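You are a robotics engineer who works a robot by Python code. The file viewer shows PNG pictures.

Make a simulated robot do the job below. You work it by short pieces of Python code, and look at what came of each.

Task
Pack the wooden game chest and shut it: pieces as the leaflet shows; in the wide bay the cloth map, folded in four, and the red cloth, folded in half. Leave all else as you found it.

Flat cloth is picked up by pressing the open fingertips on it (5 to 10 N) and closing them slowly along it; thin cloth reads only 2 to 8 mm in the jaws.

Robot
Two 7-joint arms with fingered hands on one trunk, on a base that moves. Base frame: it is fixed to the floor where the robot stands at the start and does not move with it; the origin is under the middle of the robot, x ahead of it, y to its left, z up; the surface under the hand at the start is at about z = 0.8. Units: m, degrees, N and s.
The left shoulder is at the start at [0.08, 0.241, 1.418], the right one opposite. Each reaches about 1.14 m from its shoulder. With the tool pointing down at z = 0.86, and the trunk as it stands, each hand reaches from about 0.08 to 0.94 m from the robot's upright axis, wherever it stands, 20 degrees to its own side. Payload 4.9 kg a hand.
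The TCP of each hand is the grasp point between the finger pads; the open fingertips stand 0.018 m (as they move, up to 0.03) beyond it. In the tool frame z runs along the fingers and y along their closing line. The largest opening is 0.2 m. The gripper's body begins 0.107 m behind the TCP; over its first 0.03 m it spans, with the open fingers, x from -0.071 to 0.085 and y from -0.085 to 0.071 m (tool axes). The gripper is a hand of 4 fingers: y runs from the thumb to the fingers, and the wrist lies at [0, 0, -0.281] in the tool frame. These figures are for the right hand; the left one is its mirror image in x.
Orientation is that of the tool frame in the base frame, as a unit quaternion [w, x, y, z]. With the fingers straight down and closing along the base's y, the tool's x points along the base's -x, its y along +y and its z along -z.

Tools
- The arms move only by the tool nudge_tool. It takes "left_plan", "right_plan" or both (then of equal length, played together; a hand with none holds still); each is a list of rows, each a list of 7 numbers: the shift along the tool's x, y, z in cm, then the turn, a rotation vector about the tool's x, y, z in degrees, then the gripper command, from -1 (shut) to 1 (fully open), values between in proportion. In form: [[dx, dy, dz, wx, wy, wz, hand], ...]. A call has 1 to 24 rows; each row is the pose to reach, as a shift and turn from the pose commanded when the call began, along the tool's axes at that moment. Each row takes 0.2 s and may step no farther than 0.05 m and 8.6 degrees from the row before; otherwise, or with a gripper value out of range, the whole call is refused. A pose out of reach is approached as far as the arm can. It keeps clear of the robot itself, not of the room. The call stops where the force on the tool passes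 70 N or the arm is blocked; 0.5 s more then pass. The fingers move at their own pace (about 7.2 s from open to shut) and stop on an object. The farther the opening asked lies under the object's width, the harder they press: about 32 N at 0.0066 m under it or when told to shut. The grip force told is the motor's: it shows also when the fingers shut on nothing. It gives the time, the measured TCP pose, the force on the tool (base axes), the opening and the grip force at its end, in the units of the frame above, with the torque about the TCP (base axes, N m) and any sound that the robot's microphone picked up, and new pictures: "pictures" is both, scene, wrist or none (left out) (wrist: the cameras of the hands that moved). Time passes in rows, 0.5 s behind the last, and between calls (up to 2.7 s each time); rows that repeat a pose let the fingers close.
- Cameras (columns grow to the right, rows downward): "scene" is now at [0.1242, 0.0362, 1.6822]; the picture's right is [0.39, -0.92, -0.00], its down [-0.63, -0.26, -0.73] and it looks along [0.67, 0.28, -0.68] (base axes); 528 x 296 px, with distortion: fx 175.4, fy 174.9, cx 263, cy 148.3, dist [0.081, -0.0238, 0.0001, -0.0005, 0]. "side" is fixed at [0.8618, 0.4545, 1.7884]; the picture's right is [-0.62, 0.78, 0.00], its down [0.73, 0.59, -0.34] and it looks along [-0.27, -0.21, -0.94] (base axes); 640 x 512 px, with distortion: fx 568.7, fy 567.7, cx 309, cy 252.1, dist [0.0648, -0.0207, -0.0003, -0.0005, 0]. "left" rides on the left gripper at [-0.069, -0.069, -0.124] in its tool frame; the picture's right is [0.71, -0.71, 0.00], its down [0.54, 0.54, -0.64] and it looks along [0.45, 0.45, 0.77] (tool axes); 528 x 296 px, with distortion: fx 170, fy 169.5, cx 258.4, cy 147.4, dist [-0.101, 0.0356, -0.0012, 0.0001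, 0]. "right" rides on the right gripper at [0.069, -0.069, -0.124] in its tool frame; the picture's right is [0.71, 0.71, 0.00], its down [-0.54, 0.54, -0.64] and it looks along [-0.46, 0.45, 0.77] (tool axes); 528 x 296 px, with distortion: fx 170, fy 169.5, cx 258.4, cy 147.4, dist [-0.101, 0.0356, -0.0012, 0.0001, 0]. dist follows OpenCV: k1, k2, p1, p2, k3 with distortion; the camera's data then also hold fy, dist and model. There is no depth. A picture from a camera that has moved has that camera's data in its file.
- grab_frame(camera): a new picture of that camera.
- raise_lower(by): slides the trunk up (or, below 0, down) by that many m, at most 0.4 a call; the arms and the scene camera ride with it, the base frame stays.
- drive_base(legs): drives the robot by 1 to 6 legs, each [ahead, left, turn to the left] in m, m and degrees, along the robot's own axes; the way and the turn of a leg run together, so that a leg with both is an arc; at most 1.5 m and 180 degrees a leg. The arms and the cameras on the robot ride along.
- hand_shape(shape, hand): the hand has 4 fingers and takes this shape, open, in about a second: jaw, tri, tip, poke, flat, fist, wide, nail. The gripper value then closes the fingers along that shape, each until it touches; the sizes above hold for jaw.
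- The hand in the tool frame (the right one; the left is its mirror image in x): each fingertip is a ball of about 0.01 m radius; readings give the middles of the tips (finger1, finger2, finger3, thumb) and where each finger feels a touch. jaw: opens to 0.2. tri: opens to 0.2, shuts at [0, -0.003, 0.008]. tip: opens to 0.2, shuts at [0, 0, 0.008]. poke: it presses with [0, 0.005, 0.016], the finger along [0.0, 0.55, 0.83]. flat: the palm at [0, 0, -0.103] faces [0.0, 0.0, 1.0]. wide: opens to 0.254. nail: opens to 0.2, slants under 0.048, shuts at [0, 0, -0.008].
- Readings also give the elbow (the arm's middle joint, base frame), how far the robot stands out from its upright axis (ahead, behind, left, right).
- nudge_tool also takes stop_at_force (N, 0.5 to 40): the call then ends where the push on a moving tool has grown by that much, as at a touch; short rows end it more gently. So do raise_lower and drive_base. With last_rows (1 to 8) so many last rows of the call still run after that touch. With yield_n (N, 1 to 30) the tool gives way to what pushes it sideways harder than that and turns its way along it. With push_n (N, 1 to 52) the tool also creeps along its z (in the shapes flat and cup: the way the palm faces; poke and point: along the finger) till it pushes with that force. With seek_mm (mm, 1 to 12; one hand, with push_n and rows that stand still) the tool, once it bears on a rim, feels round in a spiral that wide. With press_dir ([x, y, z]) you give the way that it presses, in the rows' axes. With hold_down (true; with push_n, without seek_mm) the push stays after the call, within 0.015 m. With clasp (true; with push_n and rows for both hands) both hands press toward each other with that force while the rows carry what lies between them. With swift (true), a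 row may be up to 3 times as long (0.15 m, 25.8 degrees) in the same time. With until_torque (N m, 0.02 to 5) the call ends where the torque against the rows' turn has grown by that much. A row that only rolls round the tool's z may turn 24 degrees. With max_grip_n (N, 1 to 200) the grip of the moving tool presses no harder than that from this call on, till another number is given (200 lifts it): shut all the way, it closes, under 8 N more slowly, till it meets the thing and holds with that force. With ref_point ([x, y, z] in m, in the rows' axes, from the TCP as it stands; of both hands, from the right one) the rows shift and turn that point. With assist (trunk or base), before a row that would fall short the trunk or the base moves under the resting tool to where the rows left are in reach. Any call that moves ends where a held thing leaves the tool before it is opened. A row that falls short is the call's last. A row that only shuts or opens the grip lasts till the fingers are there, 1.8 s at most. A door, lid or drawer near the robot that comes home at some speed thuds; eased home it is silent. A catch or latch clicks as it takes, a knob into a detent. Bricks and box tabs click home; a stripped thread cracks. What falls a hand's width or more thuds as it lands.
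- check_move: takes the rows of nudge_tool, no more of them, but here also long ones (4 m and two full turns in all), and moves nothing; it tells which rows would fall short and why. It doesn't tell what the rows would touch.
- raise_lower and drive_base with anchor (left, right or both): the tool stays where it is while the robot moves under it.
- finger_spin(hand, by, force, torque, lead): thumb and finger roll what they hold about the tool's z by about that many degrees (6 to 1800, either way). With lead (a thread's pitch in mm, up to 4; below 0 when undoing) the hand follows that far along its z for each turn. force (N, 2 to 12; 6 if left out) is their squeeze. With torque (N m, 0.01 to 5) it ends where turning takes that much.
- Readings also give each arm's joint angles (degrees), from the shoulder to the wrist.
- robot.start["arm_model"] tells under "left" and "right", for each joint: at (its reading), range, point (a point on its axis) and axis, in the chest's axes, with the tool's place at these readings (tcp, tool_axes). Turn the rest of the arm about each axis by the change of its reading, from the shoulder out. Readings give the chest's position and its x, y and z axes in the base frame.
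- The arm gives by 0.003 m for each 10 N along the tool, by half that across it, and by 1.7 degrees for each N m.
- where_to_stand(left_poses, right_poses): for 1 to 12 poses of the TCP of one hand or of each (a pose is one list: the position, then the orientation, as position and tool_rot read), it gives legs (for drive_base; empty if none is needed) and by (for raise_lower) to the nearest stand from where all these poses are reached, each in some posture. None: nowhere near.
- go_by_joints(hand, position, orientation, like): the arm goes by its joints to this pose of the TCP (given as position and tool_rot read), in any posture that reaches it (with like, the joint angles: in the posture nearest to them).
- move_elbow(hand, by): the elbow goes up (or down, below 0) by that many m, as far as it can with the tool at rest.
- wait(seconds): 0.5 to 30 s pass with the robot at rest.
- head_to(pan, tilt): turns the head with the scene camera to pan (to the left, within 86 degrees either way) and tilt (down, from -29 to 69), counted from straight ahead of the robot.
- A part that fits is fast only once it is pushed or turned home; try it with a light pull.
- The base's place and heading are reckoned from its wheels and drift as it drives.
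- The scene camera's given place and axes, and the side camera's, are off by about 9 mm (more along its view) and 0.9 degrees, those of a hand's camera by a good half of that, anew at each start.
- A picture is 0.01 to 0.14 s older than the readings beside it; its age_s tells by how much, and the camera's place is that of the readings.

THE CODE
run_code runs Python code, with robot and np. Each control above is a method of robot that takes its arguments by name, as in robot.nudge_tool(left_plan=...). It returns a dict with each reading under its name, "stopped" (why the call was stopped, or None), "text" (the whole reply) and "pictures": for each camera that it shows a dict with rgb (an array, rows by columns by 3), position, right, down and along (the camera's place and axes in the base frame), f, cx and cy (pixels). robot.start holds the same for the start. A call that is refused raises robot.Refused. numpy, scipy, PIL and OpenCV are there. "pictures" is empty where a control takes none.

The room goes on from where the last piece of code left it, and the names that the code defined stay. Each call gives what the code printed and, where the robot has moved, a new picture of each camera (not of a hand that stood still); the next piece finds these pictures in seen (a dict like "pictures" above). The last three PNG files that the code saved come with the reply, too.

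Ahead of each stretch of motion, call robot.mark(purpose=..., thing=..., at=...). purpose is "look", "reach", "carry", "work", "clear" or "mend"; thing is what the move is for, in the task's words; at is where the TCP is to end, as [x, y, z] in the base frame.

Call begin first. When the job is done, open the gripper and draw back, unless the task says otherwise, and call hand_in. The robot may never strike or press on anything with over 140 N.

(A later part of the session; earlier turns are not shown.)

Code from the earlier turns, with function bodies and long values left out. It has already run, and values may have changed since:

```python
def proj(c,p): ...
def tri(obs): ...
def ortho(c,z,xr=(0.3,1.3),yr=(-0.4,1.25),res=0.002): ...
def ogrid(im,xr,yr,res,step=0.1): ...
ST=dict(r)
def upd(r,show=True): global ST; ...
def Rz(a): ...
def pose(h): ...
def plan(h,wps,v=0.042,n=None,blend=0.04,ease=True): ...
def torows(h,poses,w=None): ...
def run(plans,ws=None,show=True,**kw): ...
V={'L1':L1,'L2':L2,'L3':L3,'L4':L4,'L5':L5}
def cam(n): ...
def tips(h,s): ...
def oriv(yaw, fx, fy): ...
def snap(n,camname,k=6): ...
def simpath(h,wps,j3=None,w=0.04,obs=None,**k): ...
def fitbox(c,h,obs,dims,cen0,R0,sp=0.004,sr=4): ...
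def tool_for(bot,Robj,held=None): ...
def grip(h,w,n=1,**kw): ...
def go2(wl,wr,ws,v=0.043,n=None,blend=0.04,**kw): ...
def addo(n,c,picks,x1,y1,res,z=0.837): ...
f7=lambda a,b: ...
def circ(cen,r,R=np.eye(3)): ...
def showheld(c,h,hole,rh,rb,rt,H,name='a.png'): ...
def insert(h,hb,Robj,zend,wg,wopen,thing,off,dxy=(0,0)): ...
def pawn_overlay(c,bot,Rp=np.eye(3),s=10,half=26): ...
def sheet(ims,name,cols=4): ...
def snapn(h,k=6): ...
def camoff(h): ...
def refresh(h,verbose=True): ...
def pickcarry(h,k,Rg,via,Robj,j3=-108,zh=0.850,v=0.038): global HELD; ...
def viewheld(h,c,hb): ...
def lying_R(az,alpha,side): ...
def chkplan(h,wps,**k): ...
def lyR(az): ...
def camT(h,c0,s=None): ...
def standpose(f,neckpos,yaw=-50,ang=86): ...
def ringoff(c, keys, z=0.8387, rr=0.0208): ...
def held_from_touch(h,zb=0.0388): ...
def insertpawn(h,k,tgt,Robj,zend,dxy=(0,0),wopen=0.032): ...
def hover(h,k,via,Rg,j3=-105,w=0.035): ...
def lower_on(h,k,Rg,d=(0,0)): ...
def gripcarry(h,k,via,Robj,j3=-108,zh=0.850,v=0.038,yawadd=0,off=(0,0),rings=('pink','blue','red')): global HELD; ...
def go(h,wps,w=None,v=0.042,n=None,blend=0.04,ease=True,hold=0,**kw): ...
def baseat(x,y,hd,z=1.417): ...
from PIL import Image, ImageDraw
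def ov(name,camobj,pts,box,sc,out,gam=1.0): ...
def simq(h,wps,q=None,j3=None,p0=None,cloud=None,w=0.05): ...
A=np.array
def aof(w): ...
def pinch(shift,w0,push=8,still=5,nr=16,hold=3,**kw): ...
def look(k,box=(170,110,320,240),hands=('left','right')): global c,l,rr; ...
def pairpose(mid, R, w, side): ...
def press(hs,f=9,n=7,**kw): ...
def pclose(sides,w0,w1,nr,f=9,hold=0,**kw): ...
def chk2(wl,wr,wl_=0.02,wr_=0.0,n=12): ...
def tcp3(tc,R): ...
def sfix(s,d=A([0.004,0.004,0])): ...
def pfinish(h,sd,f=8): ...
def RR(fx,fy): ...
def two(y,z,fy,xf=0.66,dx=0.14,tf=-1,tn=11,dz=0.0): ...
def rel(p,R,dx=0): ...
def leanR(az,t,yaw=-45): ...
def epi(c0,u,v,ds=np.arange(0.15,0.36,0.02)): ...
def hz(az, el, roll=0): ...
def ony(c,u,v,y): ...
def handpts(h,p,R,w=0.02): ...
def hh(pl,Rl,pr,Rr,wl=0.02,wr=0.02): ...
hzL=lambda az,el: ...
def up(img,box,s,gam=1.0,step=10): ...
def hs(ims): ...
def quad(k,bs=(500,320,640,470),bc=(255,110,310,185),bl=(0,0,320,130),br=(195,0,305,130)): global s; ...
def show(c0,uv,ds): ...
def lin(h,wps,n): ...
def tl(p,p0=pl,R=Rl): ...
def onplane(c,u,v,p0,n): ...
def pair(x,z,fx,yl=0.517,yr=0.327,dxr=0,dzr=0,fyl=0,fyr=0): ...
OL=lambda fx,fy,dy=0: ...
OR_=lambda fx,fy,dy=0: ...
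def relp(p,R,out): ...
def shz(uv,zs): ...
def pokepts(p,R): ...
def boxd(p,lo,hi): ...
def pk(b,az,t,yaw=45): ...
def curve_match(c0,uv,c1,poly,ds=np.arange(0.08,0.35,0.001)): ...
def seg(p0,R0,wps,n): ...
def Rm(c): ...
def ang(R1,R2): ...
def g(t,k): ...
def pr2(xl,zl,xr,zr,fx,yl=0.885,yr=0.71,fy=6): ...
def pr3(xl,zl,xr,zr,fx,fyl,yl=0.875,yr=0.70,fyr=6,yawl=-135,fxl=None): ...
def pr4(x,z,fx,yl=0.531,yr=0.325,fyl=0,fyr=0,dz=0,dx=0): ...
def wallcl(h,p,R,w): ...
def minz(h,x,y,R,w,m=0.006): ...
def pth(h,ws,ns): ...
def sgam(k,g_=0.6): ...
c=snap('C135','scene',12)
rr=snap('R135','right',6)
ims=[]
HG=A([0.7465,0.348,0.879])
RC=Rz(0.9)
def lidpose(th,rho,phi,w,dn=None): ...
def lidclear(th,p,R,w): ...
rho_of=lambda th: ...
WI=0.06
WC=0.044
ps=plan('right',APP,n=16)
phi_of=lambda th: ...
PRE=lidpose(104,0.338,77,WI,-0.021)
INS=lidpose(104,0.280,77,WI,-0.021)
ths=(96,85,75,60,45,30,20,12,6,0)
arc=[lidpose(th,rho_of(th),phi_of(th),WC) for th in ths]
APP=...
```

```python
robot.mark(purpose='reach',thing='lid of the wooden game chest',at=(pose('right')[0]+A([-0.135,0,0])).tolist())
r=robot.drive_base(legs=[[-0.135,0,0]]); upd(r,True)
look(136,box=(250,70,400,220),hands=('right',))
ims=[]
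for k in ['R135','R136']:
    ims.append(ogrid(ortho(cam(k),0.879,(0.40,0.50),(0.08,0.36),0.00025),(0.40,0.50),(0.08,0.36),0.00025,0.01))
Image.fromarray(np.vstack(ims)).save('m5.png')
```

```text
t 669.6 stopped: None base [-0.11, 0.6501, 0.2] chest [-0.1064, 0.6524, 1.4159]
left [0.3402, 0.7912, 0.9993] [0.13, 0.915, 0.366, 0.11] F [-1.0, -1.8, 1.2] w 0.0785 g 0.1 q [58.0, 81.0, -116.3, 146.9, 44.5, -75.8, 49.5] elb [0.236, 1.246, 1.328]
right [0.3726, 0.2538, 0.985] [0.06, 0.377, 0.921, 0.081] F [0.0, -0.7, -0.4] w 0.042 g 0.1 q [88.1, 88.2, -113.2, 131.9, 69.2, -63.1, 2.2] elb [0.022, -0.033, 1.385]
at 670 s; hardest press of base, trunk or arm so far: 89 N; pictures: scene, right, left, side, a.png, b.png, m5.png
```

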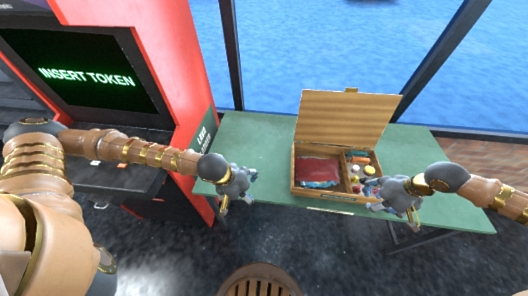

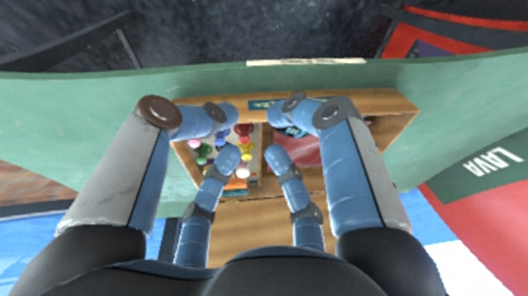

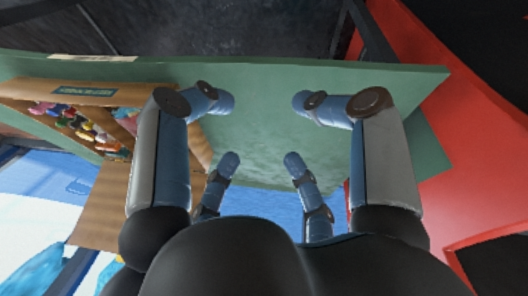

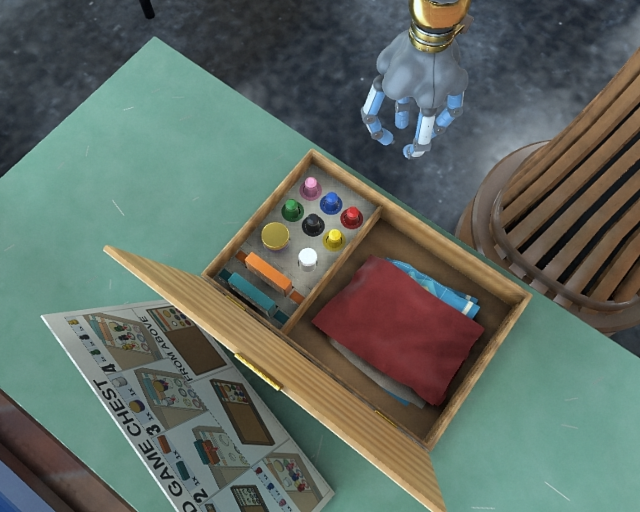

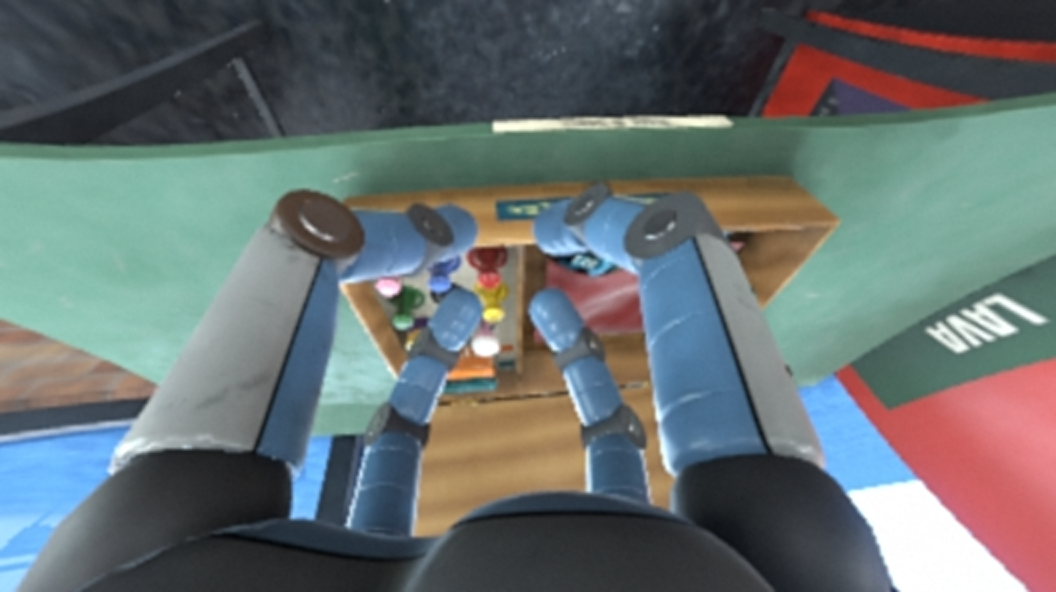

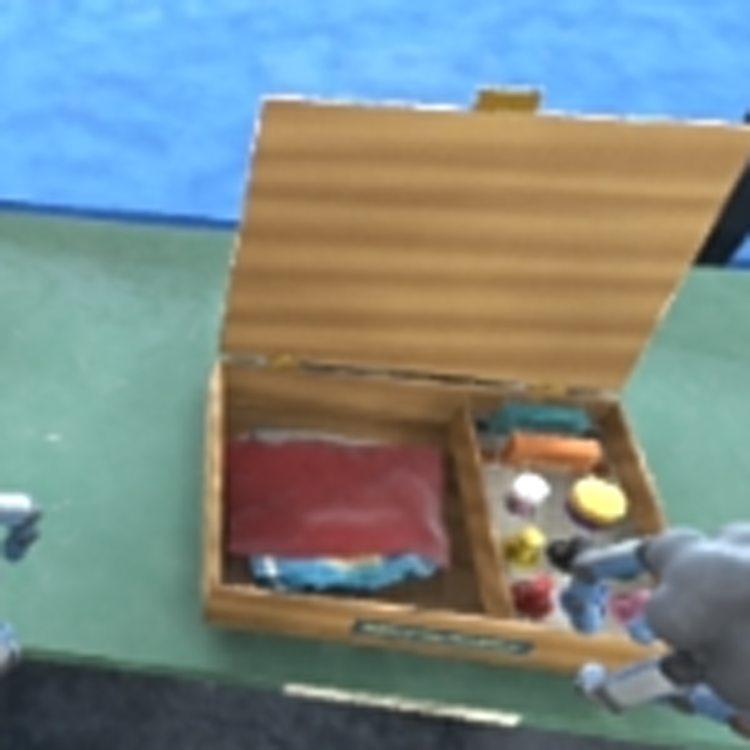

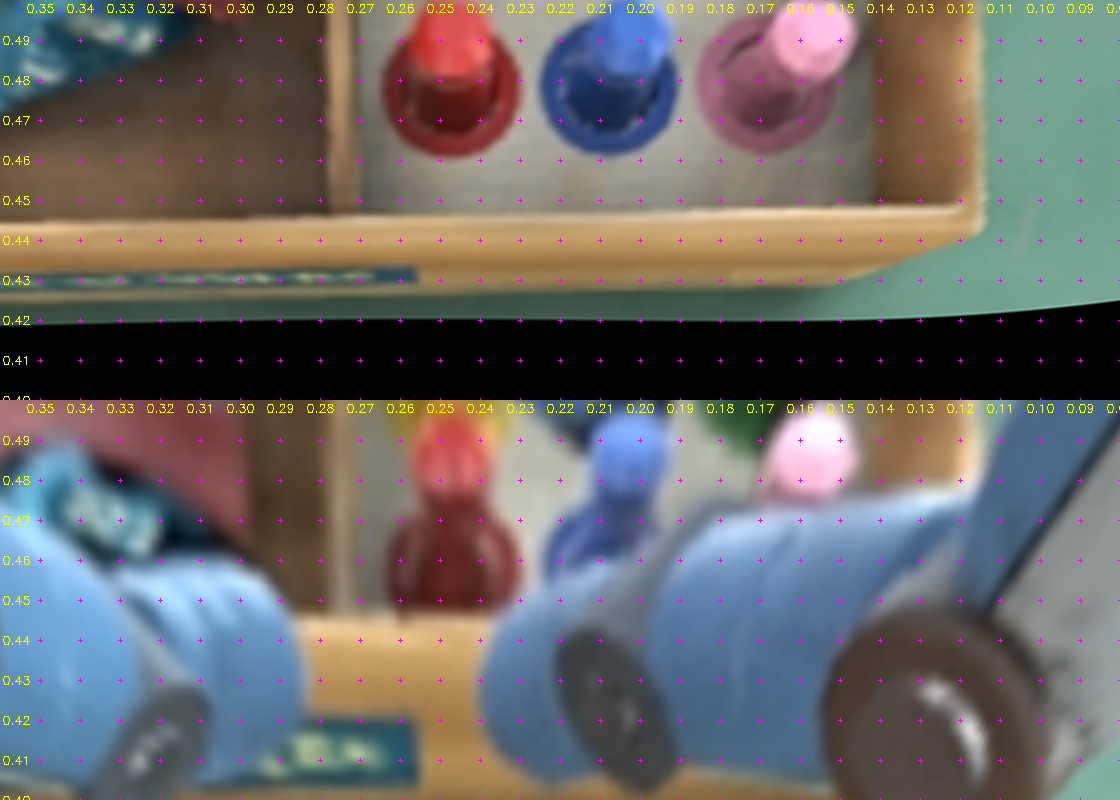

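```python
APP=[(A([0.60,0.31,1.17]),oriv(-45,12,2)),(A([0.775,0.347,1.245]),PRE[1]),PRE]
ps=plan('right',APP,n=20); print([float(lidclear(104,x[0],x[1],WI)[0]) for x in ps])
robot.mark(purpose='reach',thing='lid of the wooden game chest',at=INS[0].tolist())
r=run({'right':ps},{'right':WI})
look(137,box=(270,20,420,170),hands=('right',))
S8=sfix(snap('S137','side',3)); R8,C8=rr,c
def tabpts(th):
    t=np.radians(th); u=RC@A([-np.cos(t),0,np.sin(t)]); n=RC@A([np.sin(t),0,np.cos(t)]); yv=RC@A([0,1.,0])
    return [HG+u*r_+yv*y_+n*d_ for r_,y_,d_ in [(0.332,-0.03,0.002),(0.332,0.03,0.002),(0.312,-0.03,0),(0.312,0.03,0),(0.312,-0.1,0),(0.312,0.1,0),(0.312,-0.232,0),(0.312,0.232,0)]]
ov('R137',R8,tabpts(104),(60,40,460,220),4,'m5.png')
print(tips('right',ST).round(3))
```

```text
[0.331, 0.313, 0.296, 0.279, 0.261, 0.243, 0.226, 0.208, 0.191, 0.173, 0.152, 0.13, 0.107, 0.085, 0.066, 0.05, 0.034, 0.025, 0.024, 0.015]
t 674.5 stopped: None base [-0.1097, 0.6501, 0.2] chest [-0.1022, 0.6538, 1.4161]
right [0.8341, 0.351, 1.2267] [0.105, 0.371, 0.922, 0.044] F [-1.1, 0.3, 0.4] w 0.0594 g 0.1 q [31.0, 98.3, -92.4, 55.2, 92.9, -80.5, -21.7] elb [0.37, 0.219, 1.479]
[[0.808 0.379 1.212]
 [0.863 0.38  1.225]
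 [0.864 0.323 1.225]
 [0.809 0.322 1.213]]
at 675 s; hardest press of base, trunk or arm so far: 89 N; pictures: scene, right, side, a.png, b.png, m5.png
```

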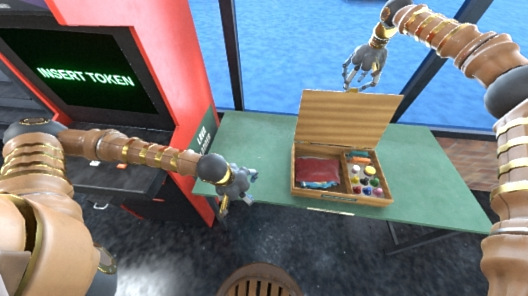

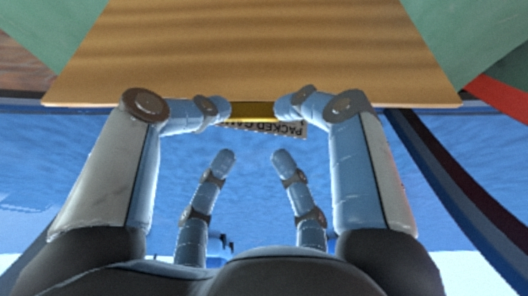

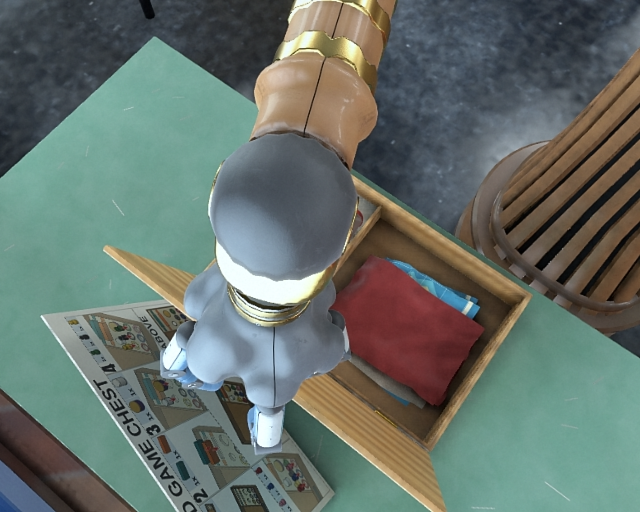

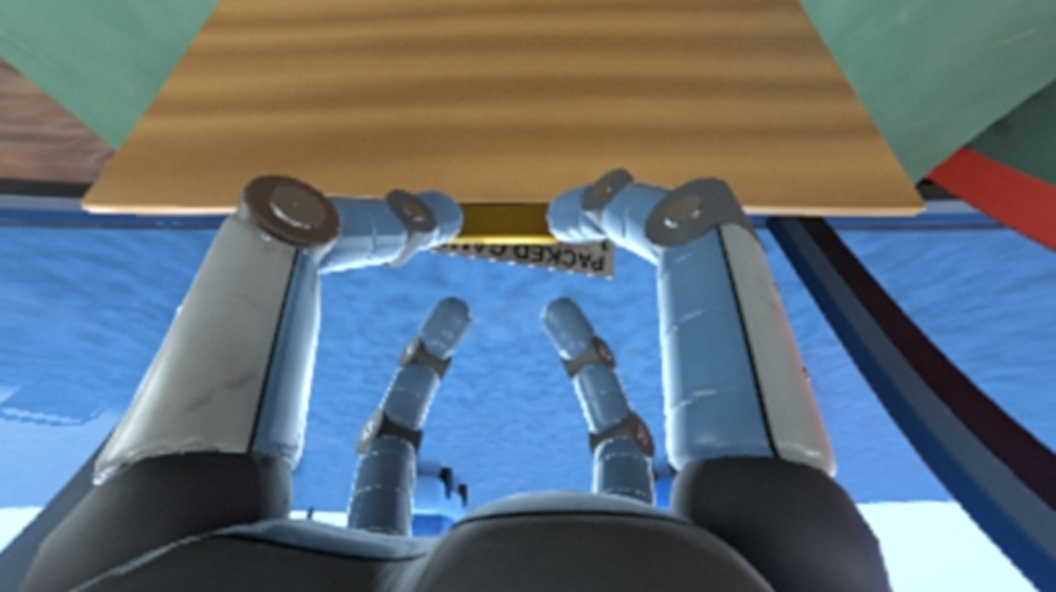

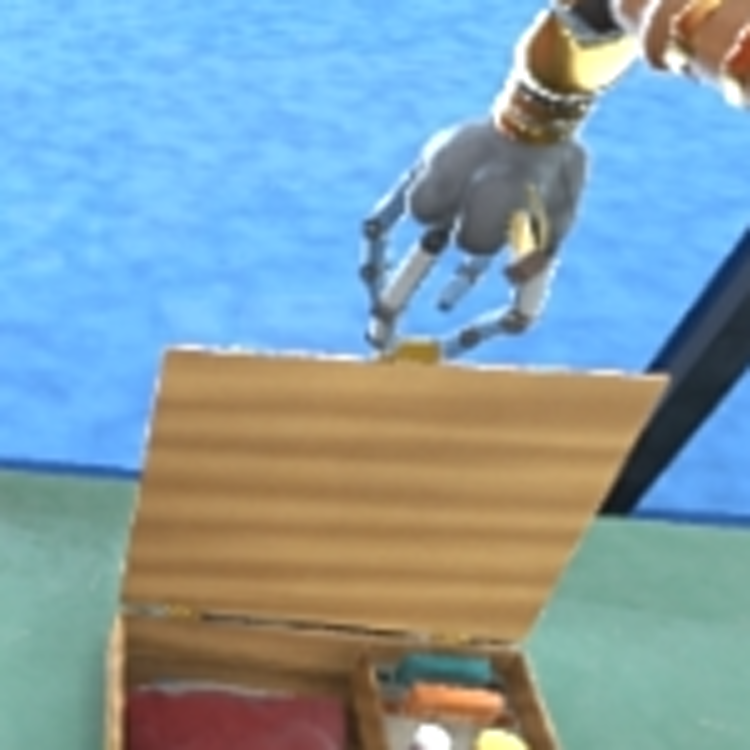

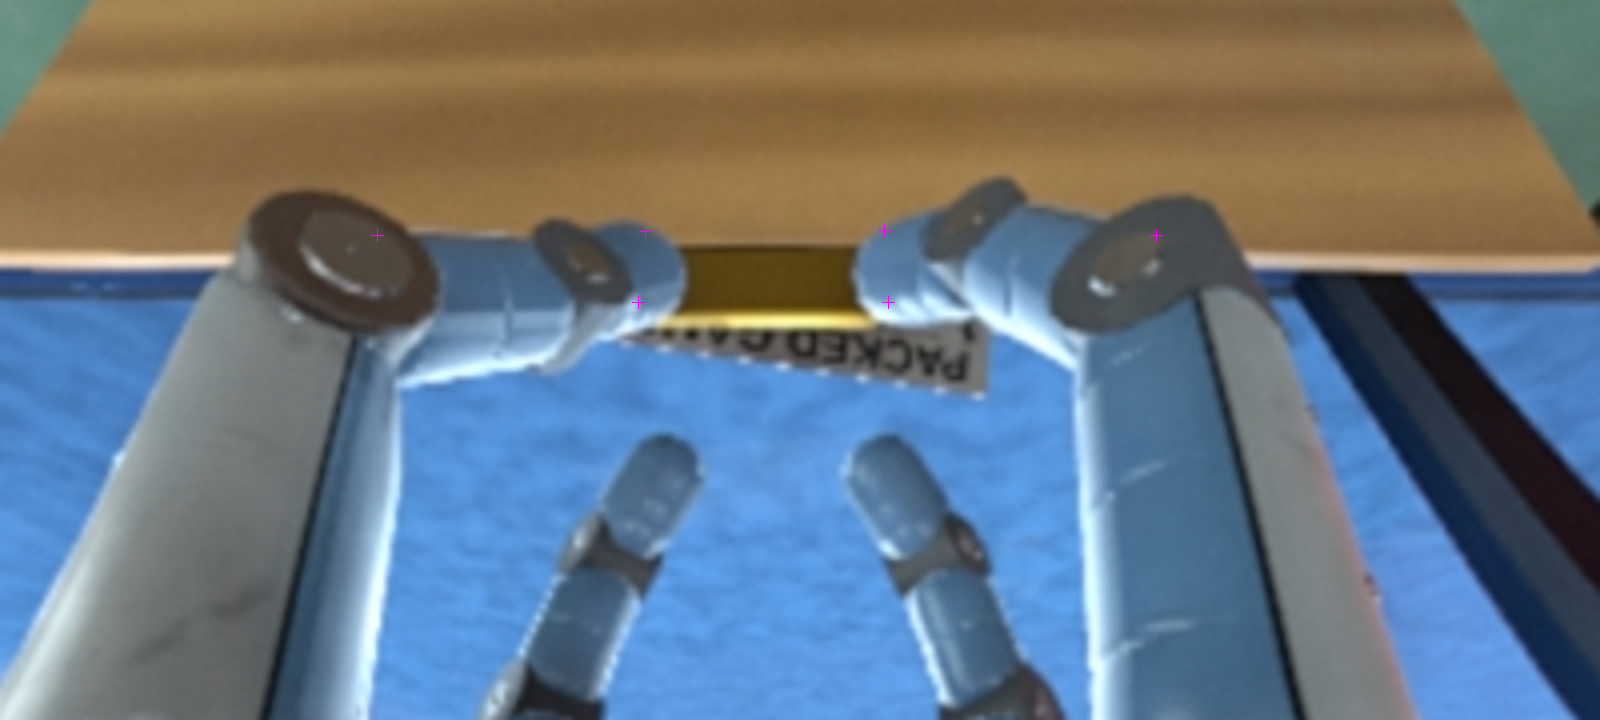

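```python
INS=lidpose(104.4,0.282,77,WI,-0.021)
ps=lin('right',[INS],5)
TH=[102.5,100.5,98,95.5,93,90.5,88,85.5,83,80.5,78.5,77.5]
for i,th in enumerate(TH):
    p,R=lidpose(th,rho_of(th),phi_of(th),WC,np.interp(i,[0,2],[-0.014,-0.010])); ps.append((p,R,0))
ws=[WI]*4+[0.052]+[WC]*len(TH)
robot.mark(purpose='work',thing='lid of the wooden game chest',at=ps[-1][0].tolist())
r=run({'right':ps},{'right':ws})
print([l_ for l_ in r['text'].split('\n') if 'right' in l_ and ('touch' in l_ or 'moment' in l_)])
look(138,box=(250,20,420,200),hands=('right',))
S8=sfix(snap('S138','side',2)); R8,C8=rr,c
ov('R138',R8,tabpts(77.5),(60,40,460,220),4,'m5.png')
```

```text
t 678.4 stopped: None base [-0.1097, 0.6501, 0.2] chest [-0.1031, 0.6531, 1.4155]
right [0.6907, 0.347, 1.1789] [0.174, 0.369, 0.91, 0.073] F [1.1, 0.0, 2.1] w 0.0448 g 0.1 q [53.6, 98.9, -94.7, 100.4, 81.4, -68.8, 4.1] elb [0.265, 0.08, 1.482]
['right_moment: [0.09, 0.41, 0.01]']
at 678 s; hardest press of base, trunk or arm so far: 89 N; pictures: scene, right, side, a.png, b.png, m5.png
```

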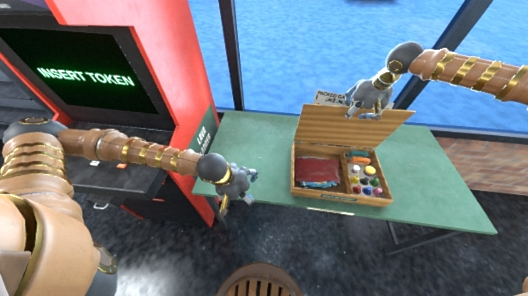

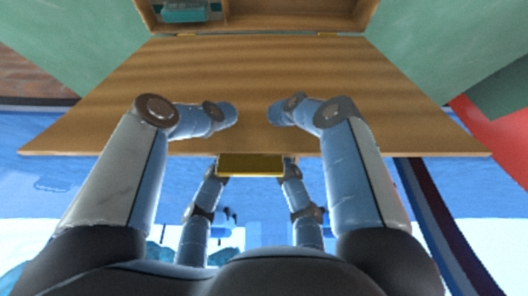

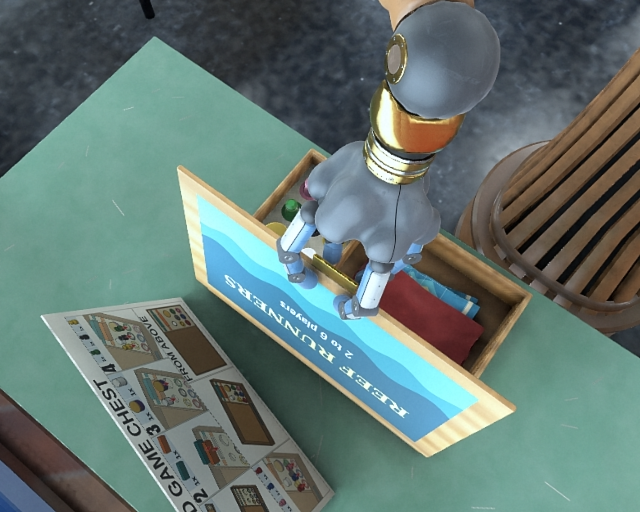

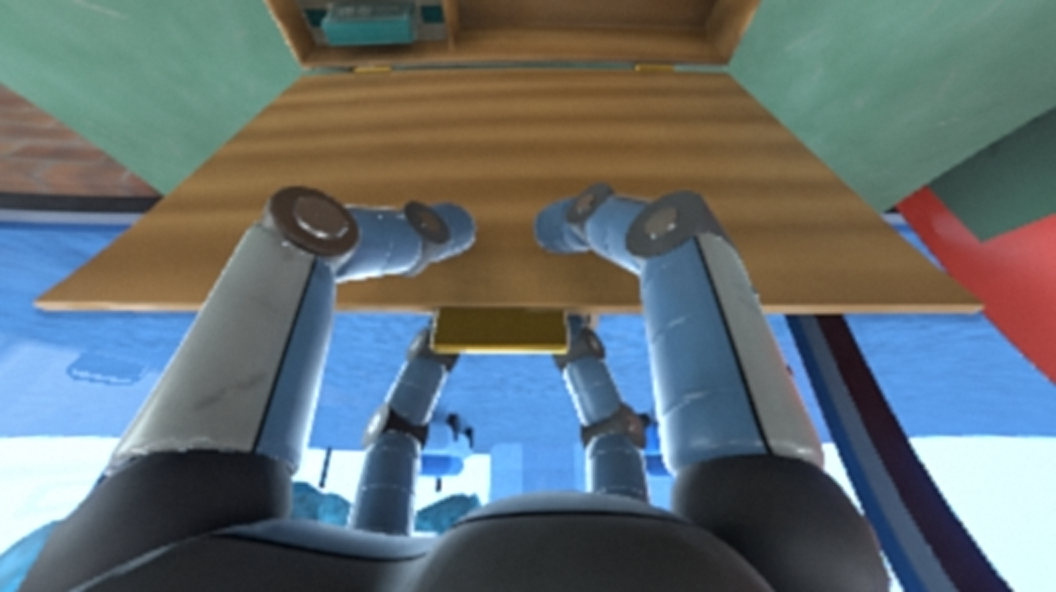

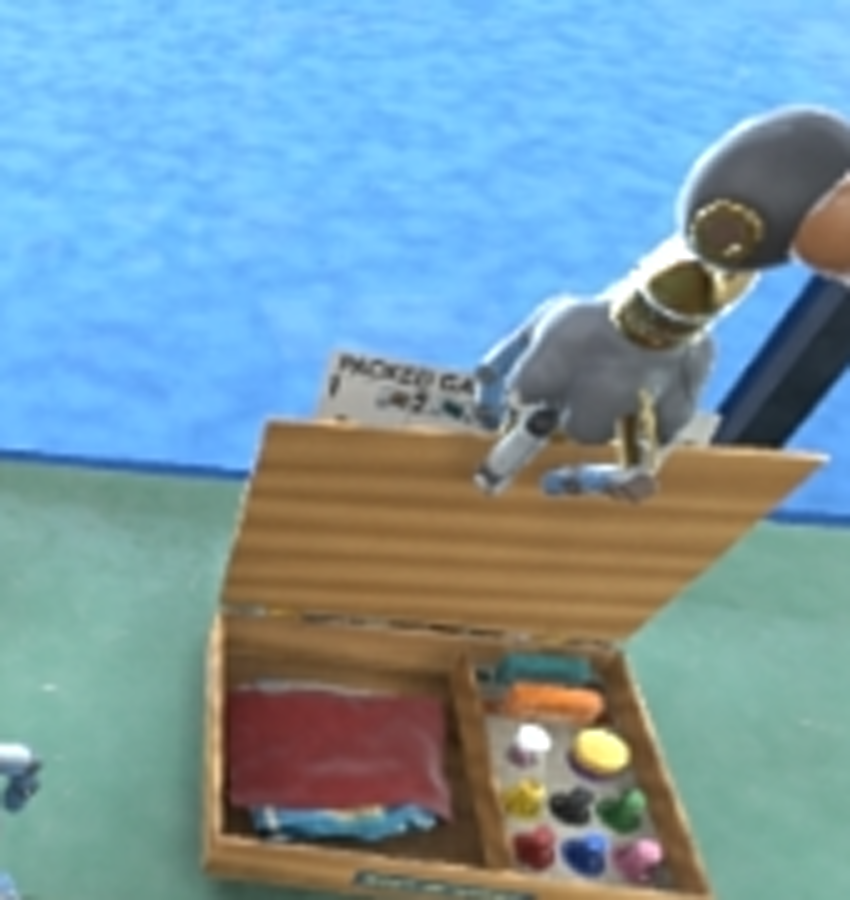

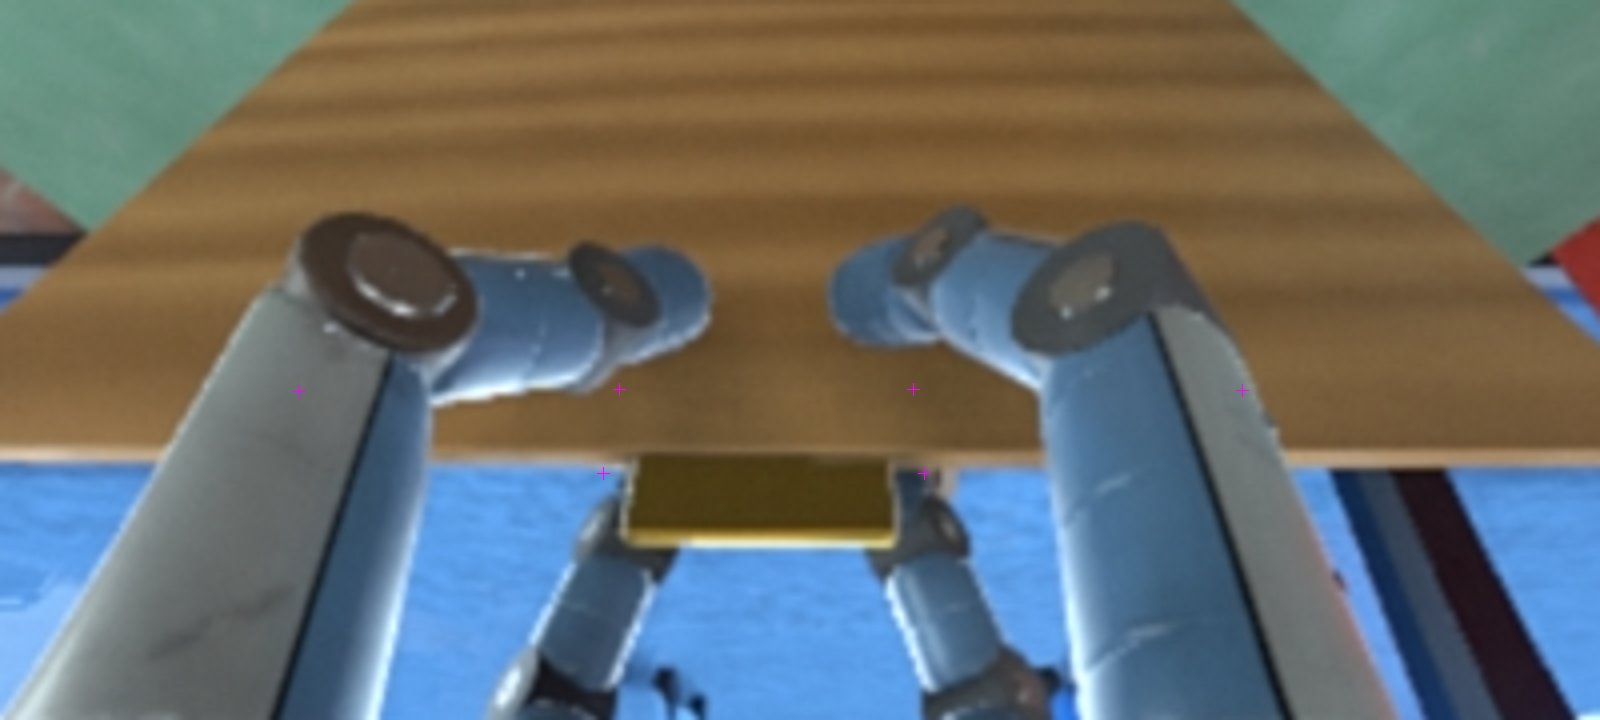

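```python
from scipy.optimize import least_squares
R37=cam('R137'); R38=cam('R138')
print(tri([(R38,17.5,152.5),(S8,178.5,165.5)]),tri([(R38,491.5,154),(S8,514.5,406)]))
for th in (80,80.5,81): print(th,[np.ravel(proj(R38,p)).round(1) for p in tabpts(th)])
print('obs tab end inner (217,172.5),(283,172.5); lid edge v 152; corners (17.5,152.5),(491.5,154)')
Image.fromarray(hs([up(V['S138']['rgb'],(165,150,205,190),12,1.0,5),up(V['S138']['rgb'],(490,385,530,425),12,1.0,5),up(V['R138']['rgb'],(5,135,45,175),12,1.0,5)])).save('m5.png')
```

```text
(array([0.70089075, 0.12288226, 1.1895789 ]), [array([-4.8,  0.3]), array([0.1, 1.7])]) (array([0.69196393, 0.57272539, 1.19170463]), [array([ 7.3, -0. ]), array([-3.1,  0.8])])
80 [array([214.4, 168.2]), array([288. , 168.3]), array([217.5, 147.6]), array([285.9, 147.6]), array([142.5, 147.5]), array([362.7, 147.5]), array([ -5. , 147.1]), array([508.4, 147.1])]
80.5 [array([215.1, 170. ]), array([287.5, 170.1]), array([218.1, 149.4]), array([285.5, 149.4]), array([144. , 149.3]), array([361.3, 149.3]), array([  0.2, 148.9]), array([503.8, 148.9])]
81 [array([215.8, 171.7]), array([287. , 171.8]), array([218.7, 151.2]), array([285.2, 151.3]), array([145.6, 151. ]), array([359.9, 151.1]), array([  5.2, 150.6]), array([499.3, 150.6])]
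obs tab end inner (217,172.5),(283,172.5); lid edge v 152; corners (17.5,152.5),(491.5,154)
at 678 s; hardest press of base, trunk or arm so far: 89 N; pictures: t.png, m5.png
```

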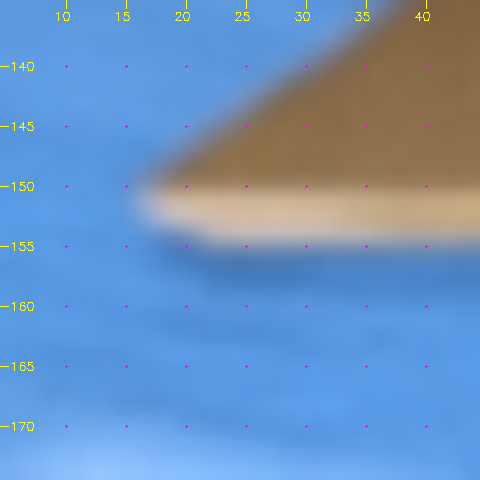

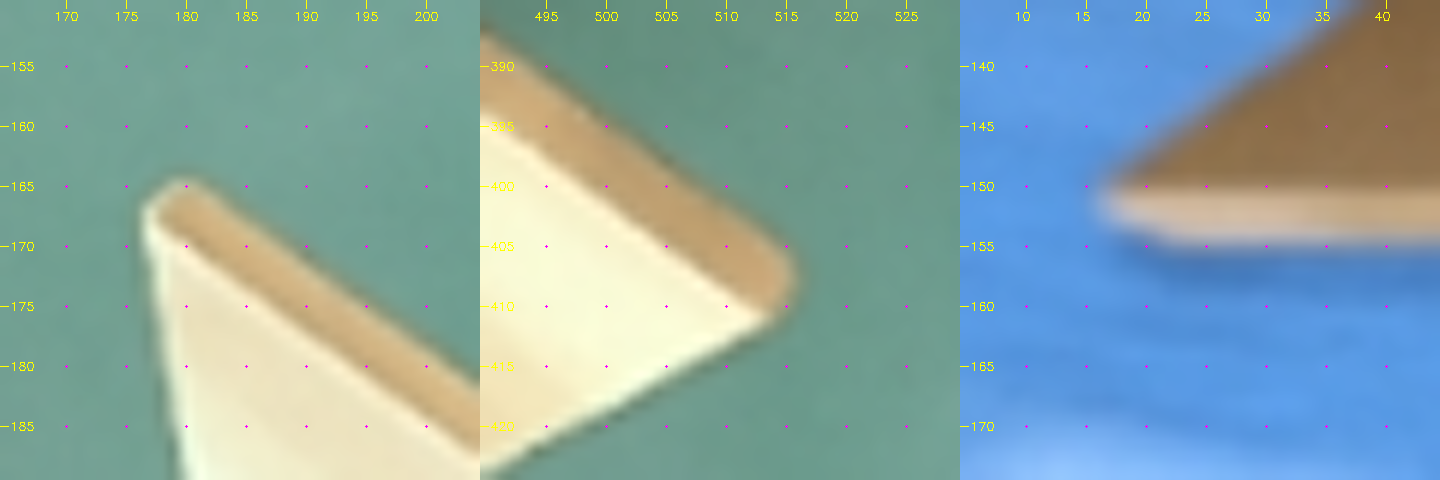

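```python
WC=0.038
TH=[76,73.5,70,66,62,58,54,50,46,42,38,34,30,26,22.5,19.5,17,15,13.7,13]
ps=[(*lidpose(th,rho_of(th),phi_of(th),WC),0) for th in TH]
print([float(lidclear(th,x[0],x[1],WC)[2]) for th,x in zip(TH,ps)])
print(robot.check_move(right_plan=torows('right',ps,WC))['text'][:200])
robot.mark(purpose='work',thing='lid of the wooden game chest',at=ps[-1][0].tolist())
r=run({'right':ps},{'right':WC})
print([l_ for l_ in r['text'].split('\n') if 'right' in l_ and ('touch' in l_ or 'moment' in l_ or 'fingertips' in l_)])
look(139,box=(270,110,420,240),hands=('right',))
S8=sfix(snap('S139','side',2)); R8,C8=rr,c
ov('R139',R8,tabpts(13),(60,40,460,220),4,'m5.png')
print(tips('right',ST).round(4))
```

```text
[0.011, 0.011, 0.012, 0.012, 0.012, 0.012, 0.012, 0.012, 0.012, 0.012, 0.011, 0.011, 0.011, 0.01, 0.01, 0.011, 0.011, 0.01, 0.01, 0.01]
every row is in reach
right fingertips at the last pose, as now bent (base frame): [[0.428, 0.367, 0.941], [0.459, 0.367, 0.974], [0.46, 0.322, 0.975], [0.428, 0.322, 0.942]]
t 680.1 stopped: stopped in row 7 (right hand): the held thing left the tool; the commanded pose is now the measured one base [-0.1096, 0.6501, 0.2] chest [-0.1047, 0.6526, 1.4162]
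right [0.5824, 0.3457, 1.1387] [0.237, 0.365, 0.894, 0.103] F [-0.6, 0.4, 1.2] w 0.0372 g 0.0 q [66.0, 96.5, -98.6, 124.6, 62.9, -64.4, 21.2] elb [0.188, 0.022, 1.461]
['right_touch: [-, -, -, [-0.0061, -0.022, 0.0081]]']
['right_moment: [0.02, 0.23, 0.11]', 'right_fingertips: [[0.0297, -0.0008, 0.0091], [0.0002, 0.0297, 0.0092], [-0.0301, 0.0002, 0.0081], [0.0002, -0.0289, 0.0088]]', 'right_touch: [-, -, -, [-0.0061, -0.022, 0.0081]]']
[[0.568  0.3661 1.1202]
 [0.6048 0.3671 1.1413]
 [0.6053 0.3248 1.1423]
 [0.5692 0.3254 1.1207]]
at 680 s; hardest press of base, trunk or arm so far: 89 N; pictures: scene, right, side, a.png, b.png, m5.png
```

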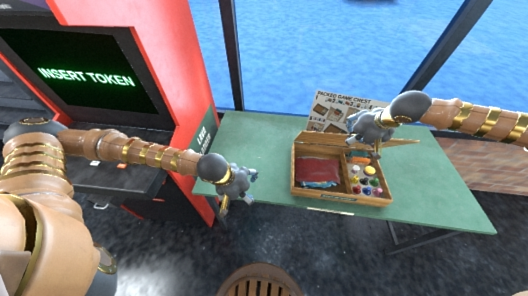

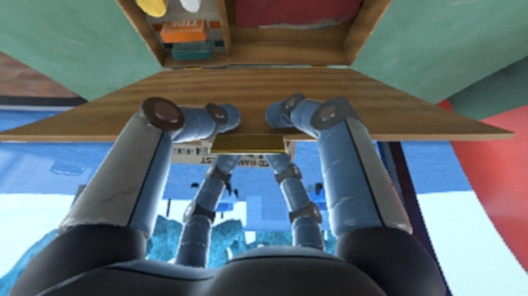

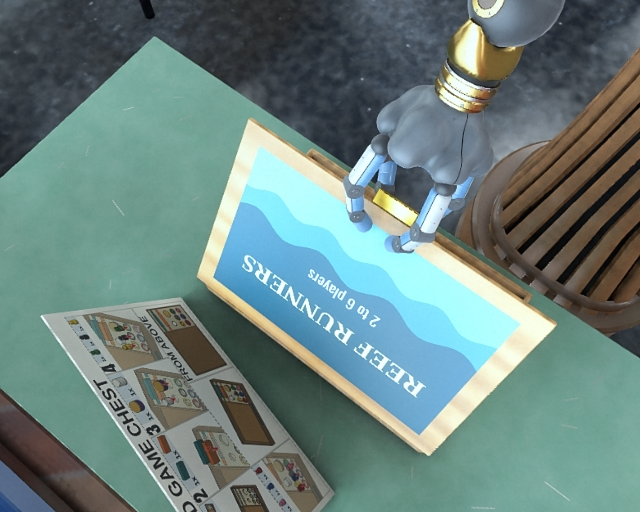

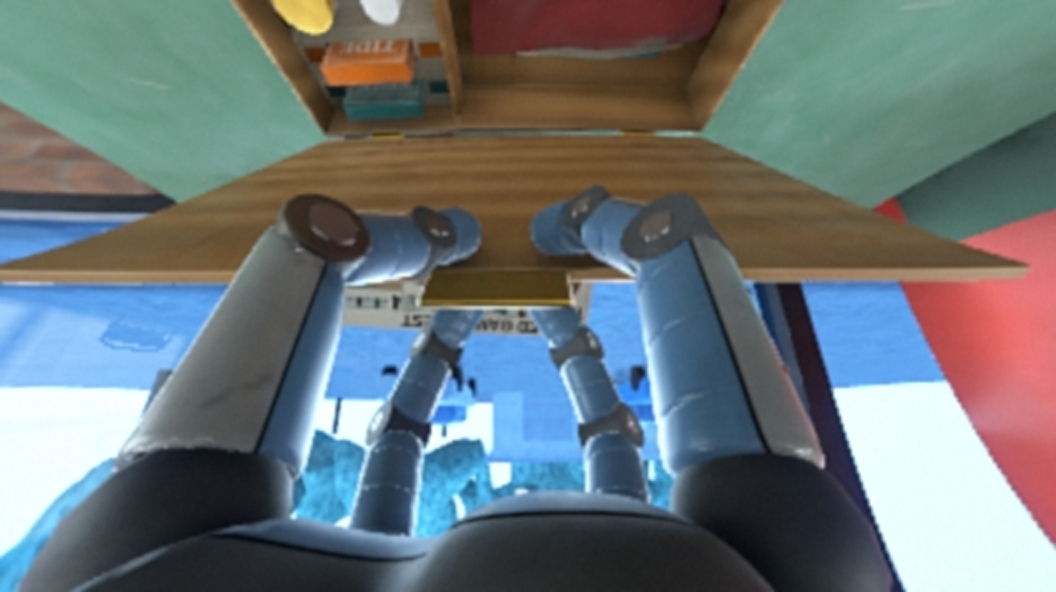

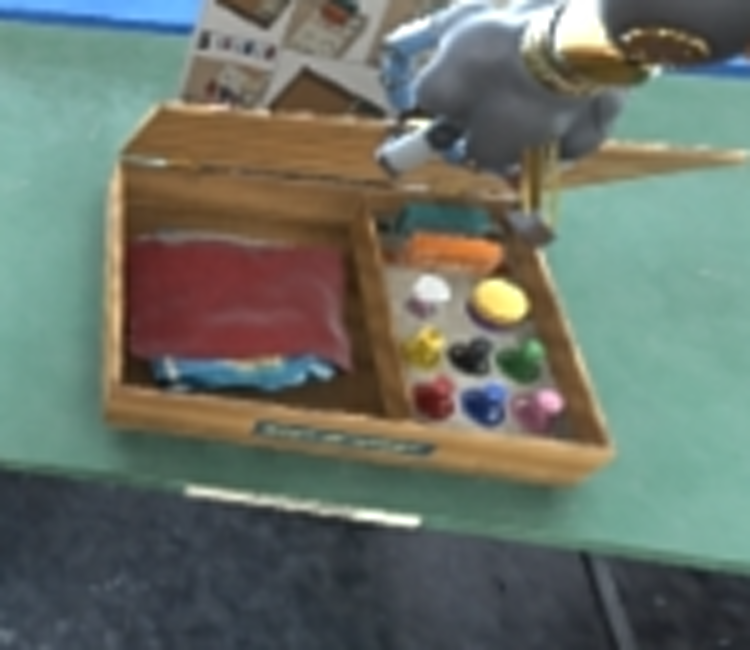

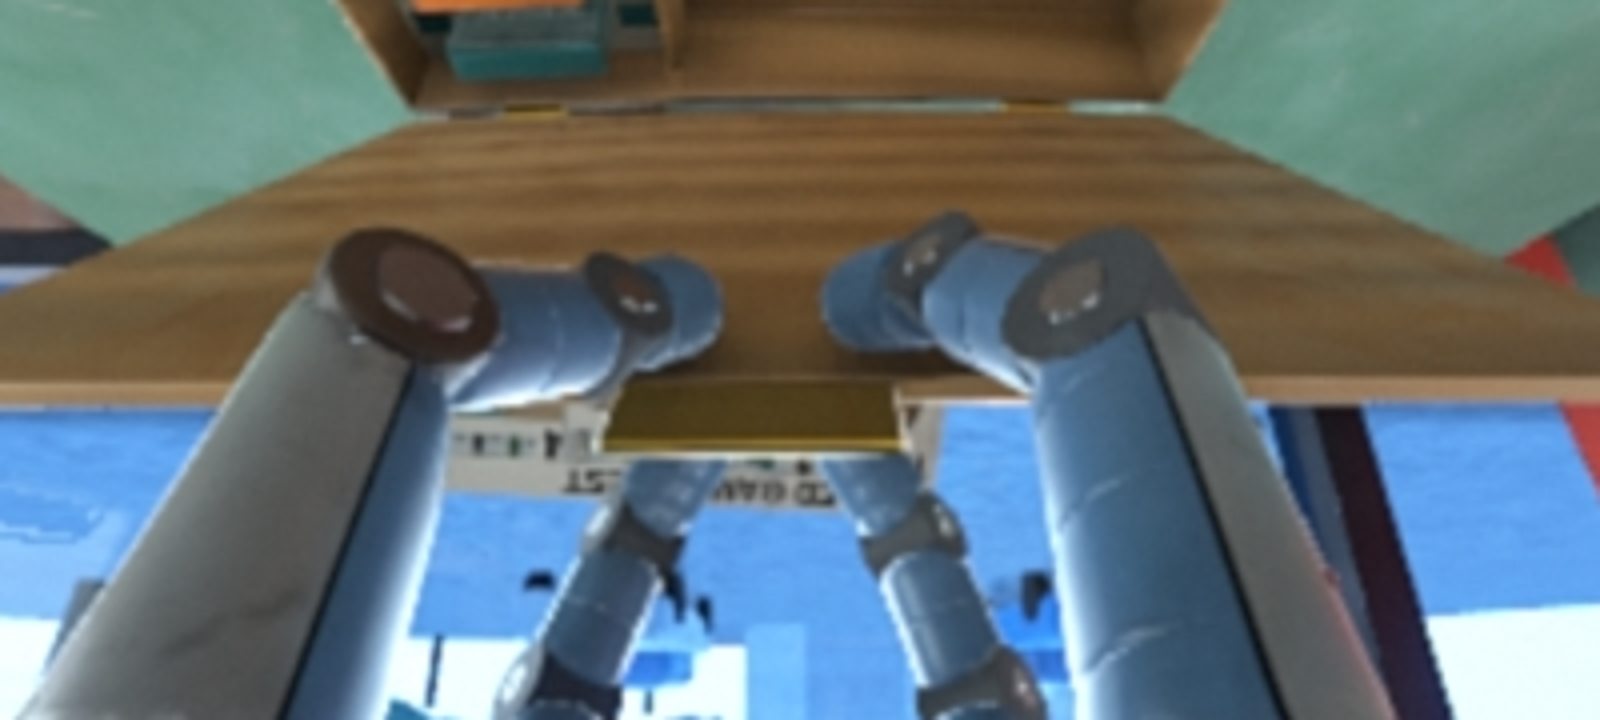

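```python
for th in (54,55,56): print(th,[np.ravel(proj(R8,p)).round(1) for p in tabpts(th)[:4]])
TH=[53.5,51,47.5,44,40,36,32,28,24.5,21.5,18.5,16,14.3,13.3,13]
ps=[(lidpose(th,rho_of(th),phi_of(th),WC)[0]+A([0,-0.001,0]),lidpose(th,rho_of(th),phi_of(th),WC)[1],0) for th in TH]
r=run({'right':ps},{'right':WC})
print([l_ for l_ in r['text'].split('\n') if 'right' in l_ and ('touch' in l_ or 'moment' in l_ or 'fingertips' in l_)])
look(140,box=(270,110,420,240),hands=('right',))
S8=sfix(snap('S140','side',2)); R8,C8=rr,c
ov('R140',R8,tabpts(13),(130,40,380,200),6,'m5.png')
print(tips('right',ST).round(4))
```

```text
54 [array([207.1, 136.8]), array([291.8, 136.1]), array([212.9, 122.2]), array([287.8, 121.4])]
55 [array([208.5, 143.6]), array([291. , 142.9]), array([213.9, 128.2]), array([287.3, 127.5])]
56 [array([209.9, 150. ]), array([290.2, 149.4]), array([214.9, 133.9]), array([286.7, 133.2])]
t 684.0 stopped: None base [-0.1097, 0.6501, 0.2] chest [-0.1052, 0.6527, 1.4158]
right [0.4381, 0.3427, 0.9648] [0.359, 0.348, 0.853, 0.152] F [-1.2, -0.9, 0.5] w 0.038 g 0.1 q [85.9, 73.9, -130.4, 140.1, 2.2, -63.4, 34.1] elb [0.031, -0.007, 1.266]
['right_touch: [-, -, -, [-0.0053, -0.0302, -0.0047]]']
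['right_moment: [0.08, 0.29, 0.01]', 'right_fingertips: [[0.0285, -0.0005, 0.008], [0.0001, 0.0299, 0.0083], [-0.0294, 0.0002, 0.0079], [0.0003, -0.0288, 0.0086]]', 'right_touch: [-, -, -, [-0.0053, -0.0302, -0.0047]]']
[[0.4293 0.3624 0.9445]
 [0.4585 0.3641 0.9742]
 [0.4586 0.3223 0.9743]
 [0.4302 0.3225 0.944 ]]
at 684 s; hardest press of base, trunk or arm so far: 89 N; pictures: scene, right, side, a.png, b.png, m5.png
```

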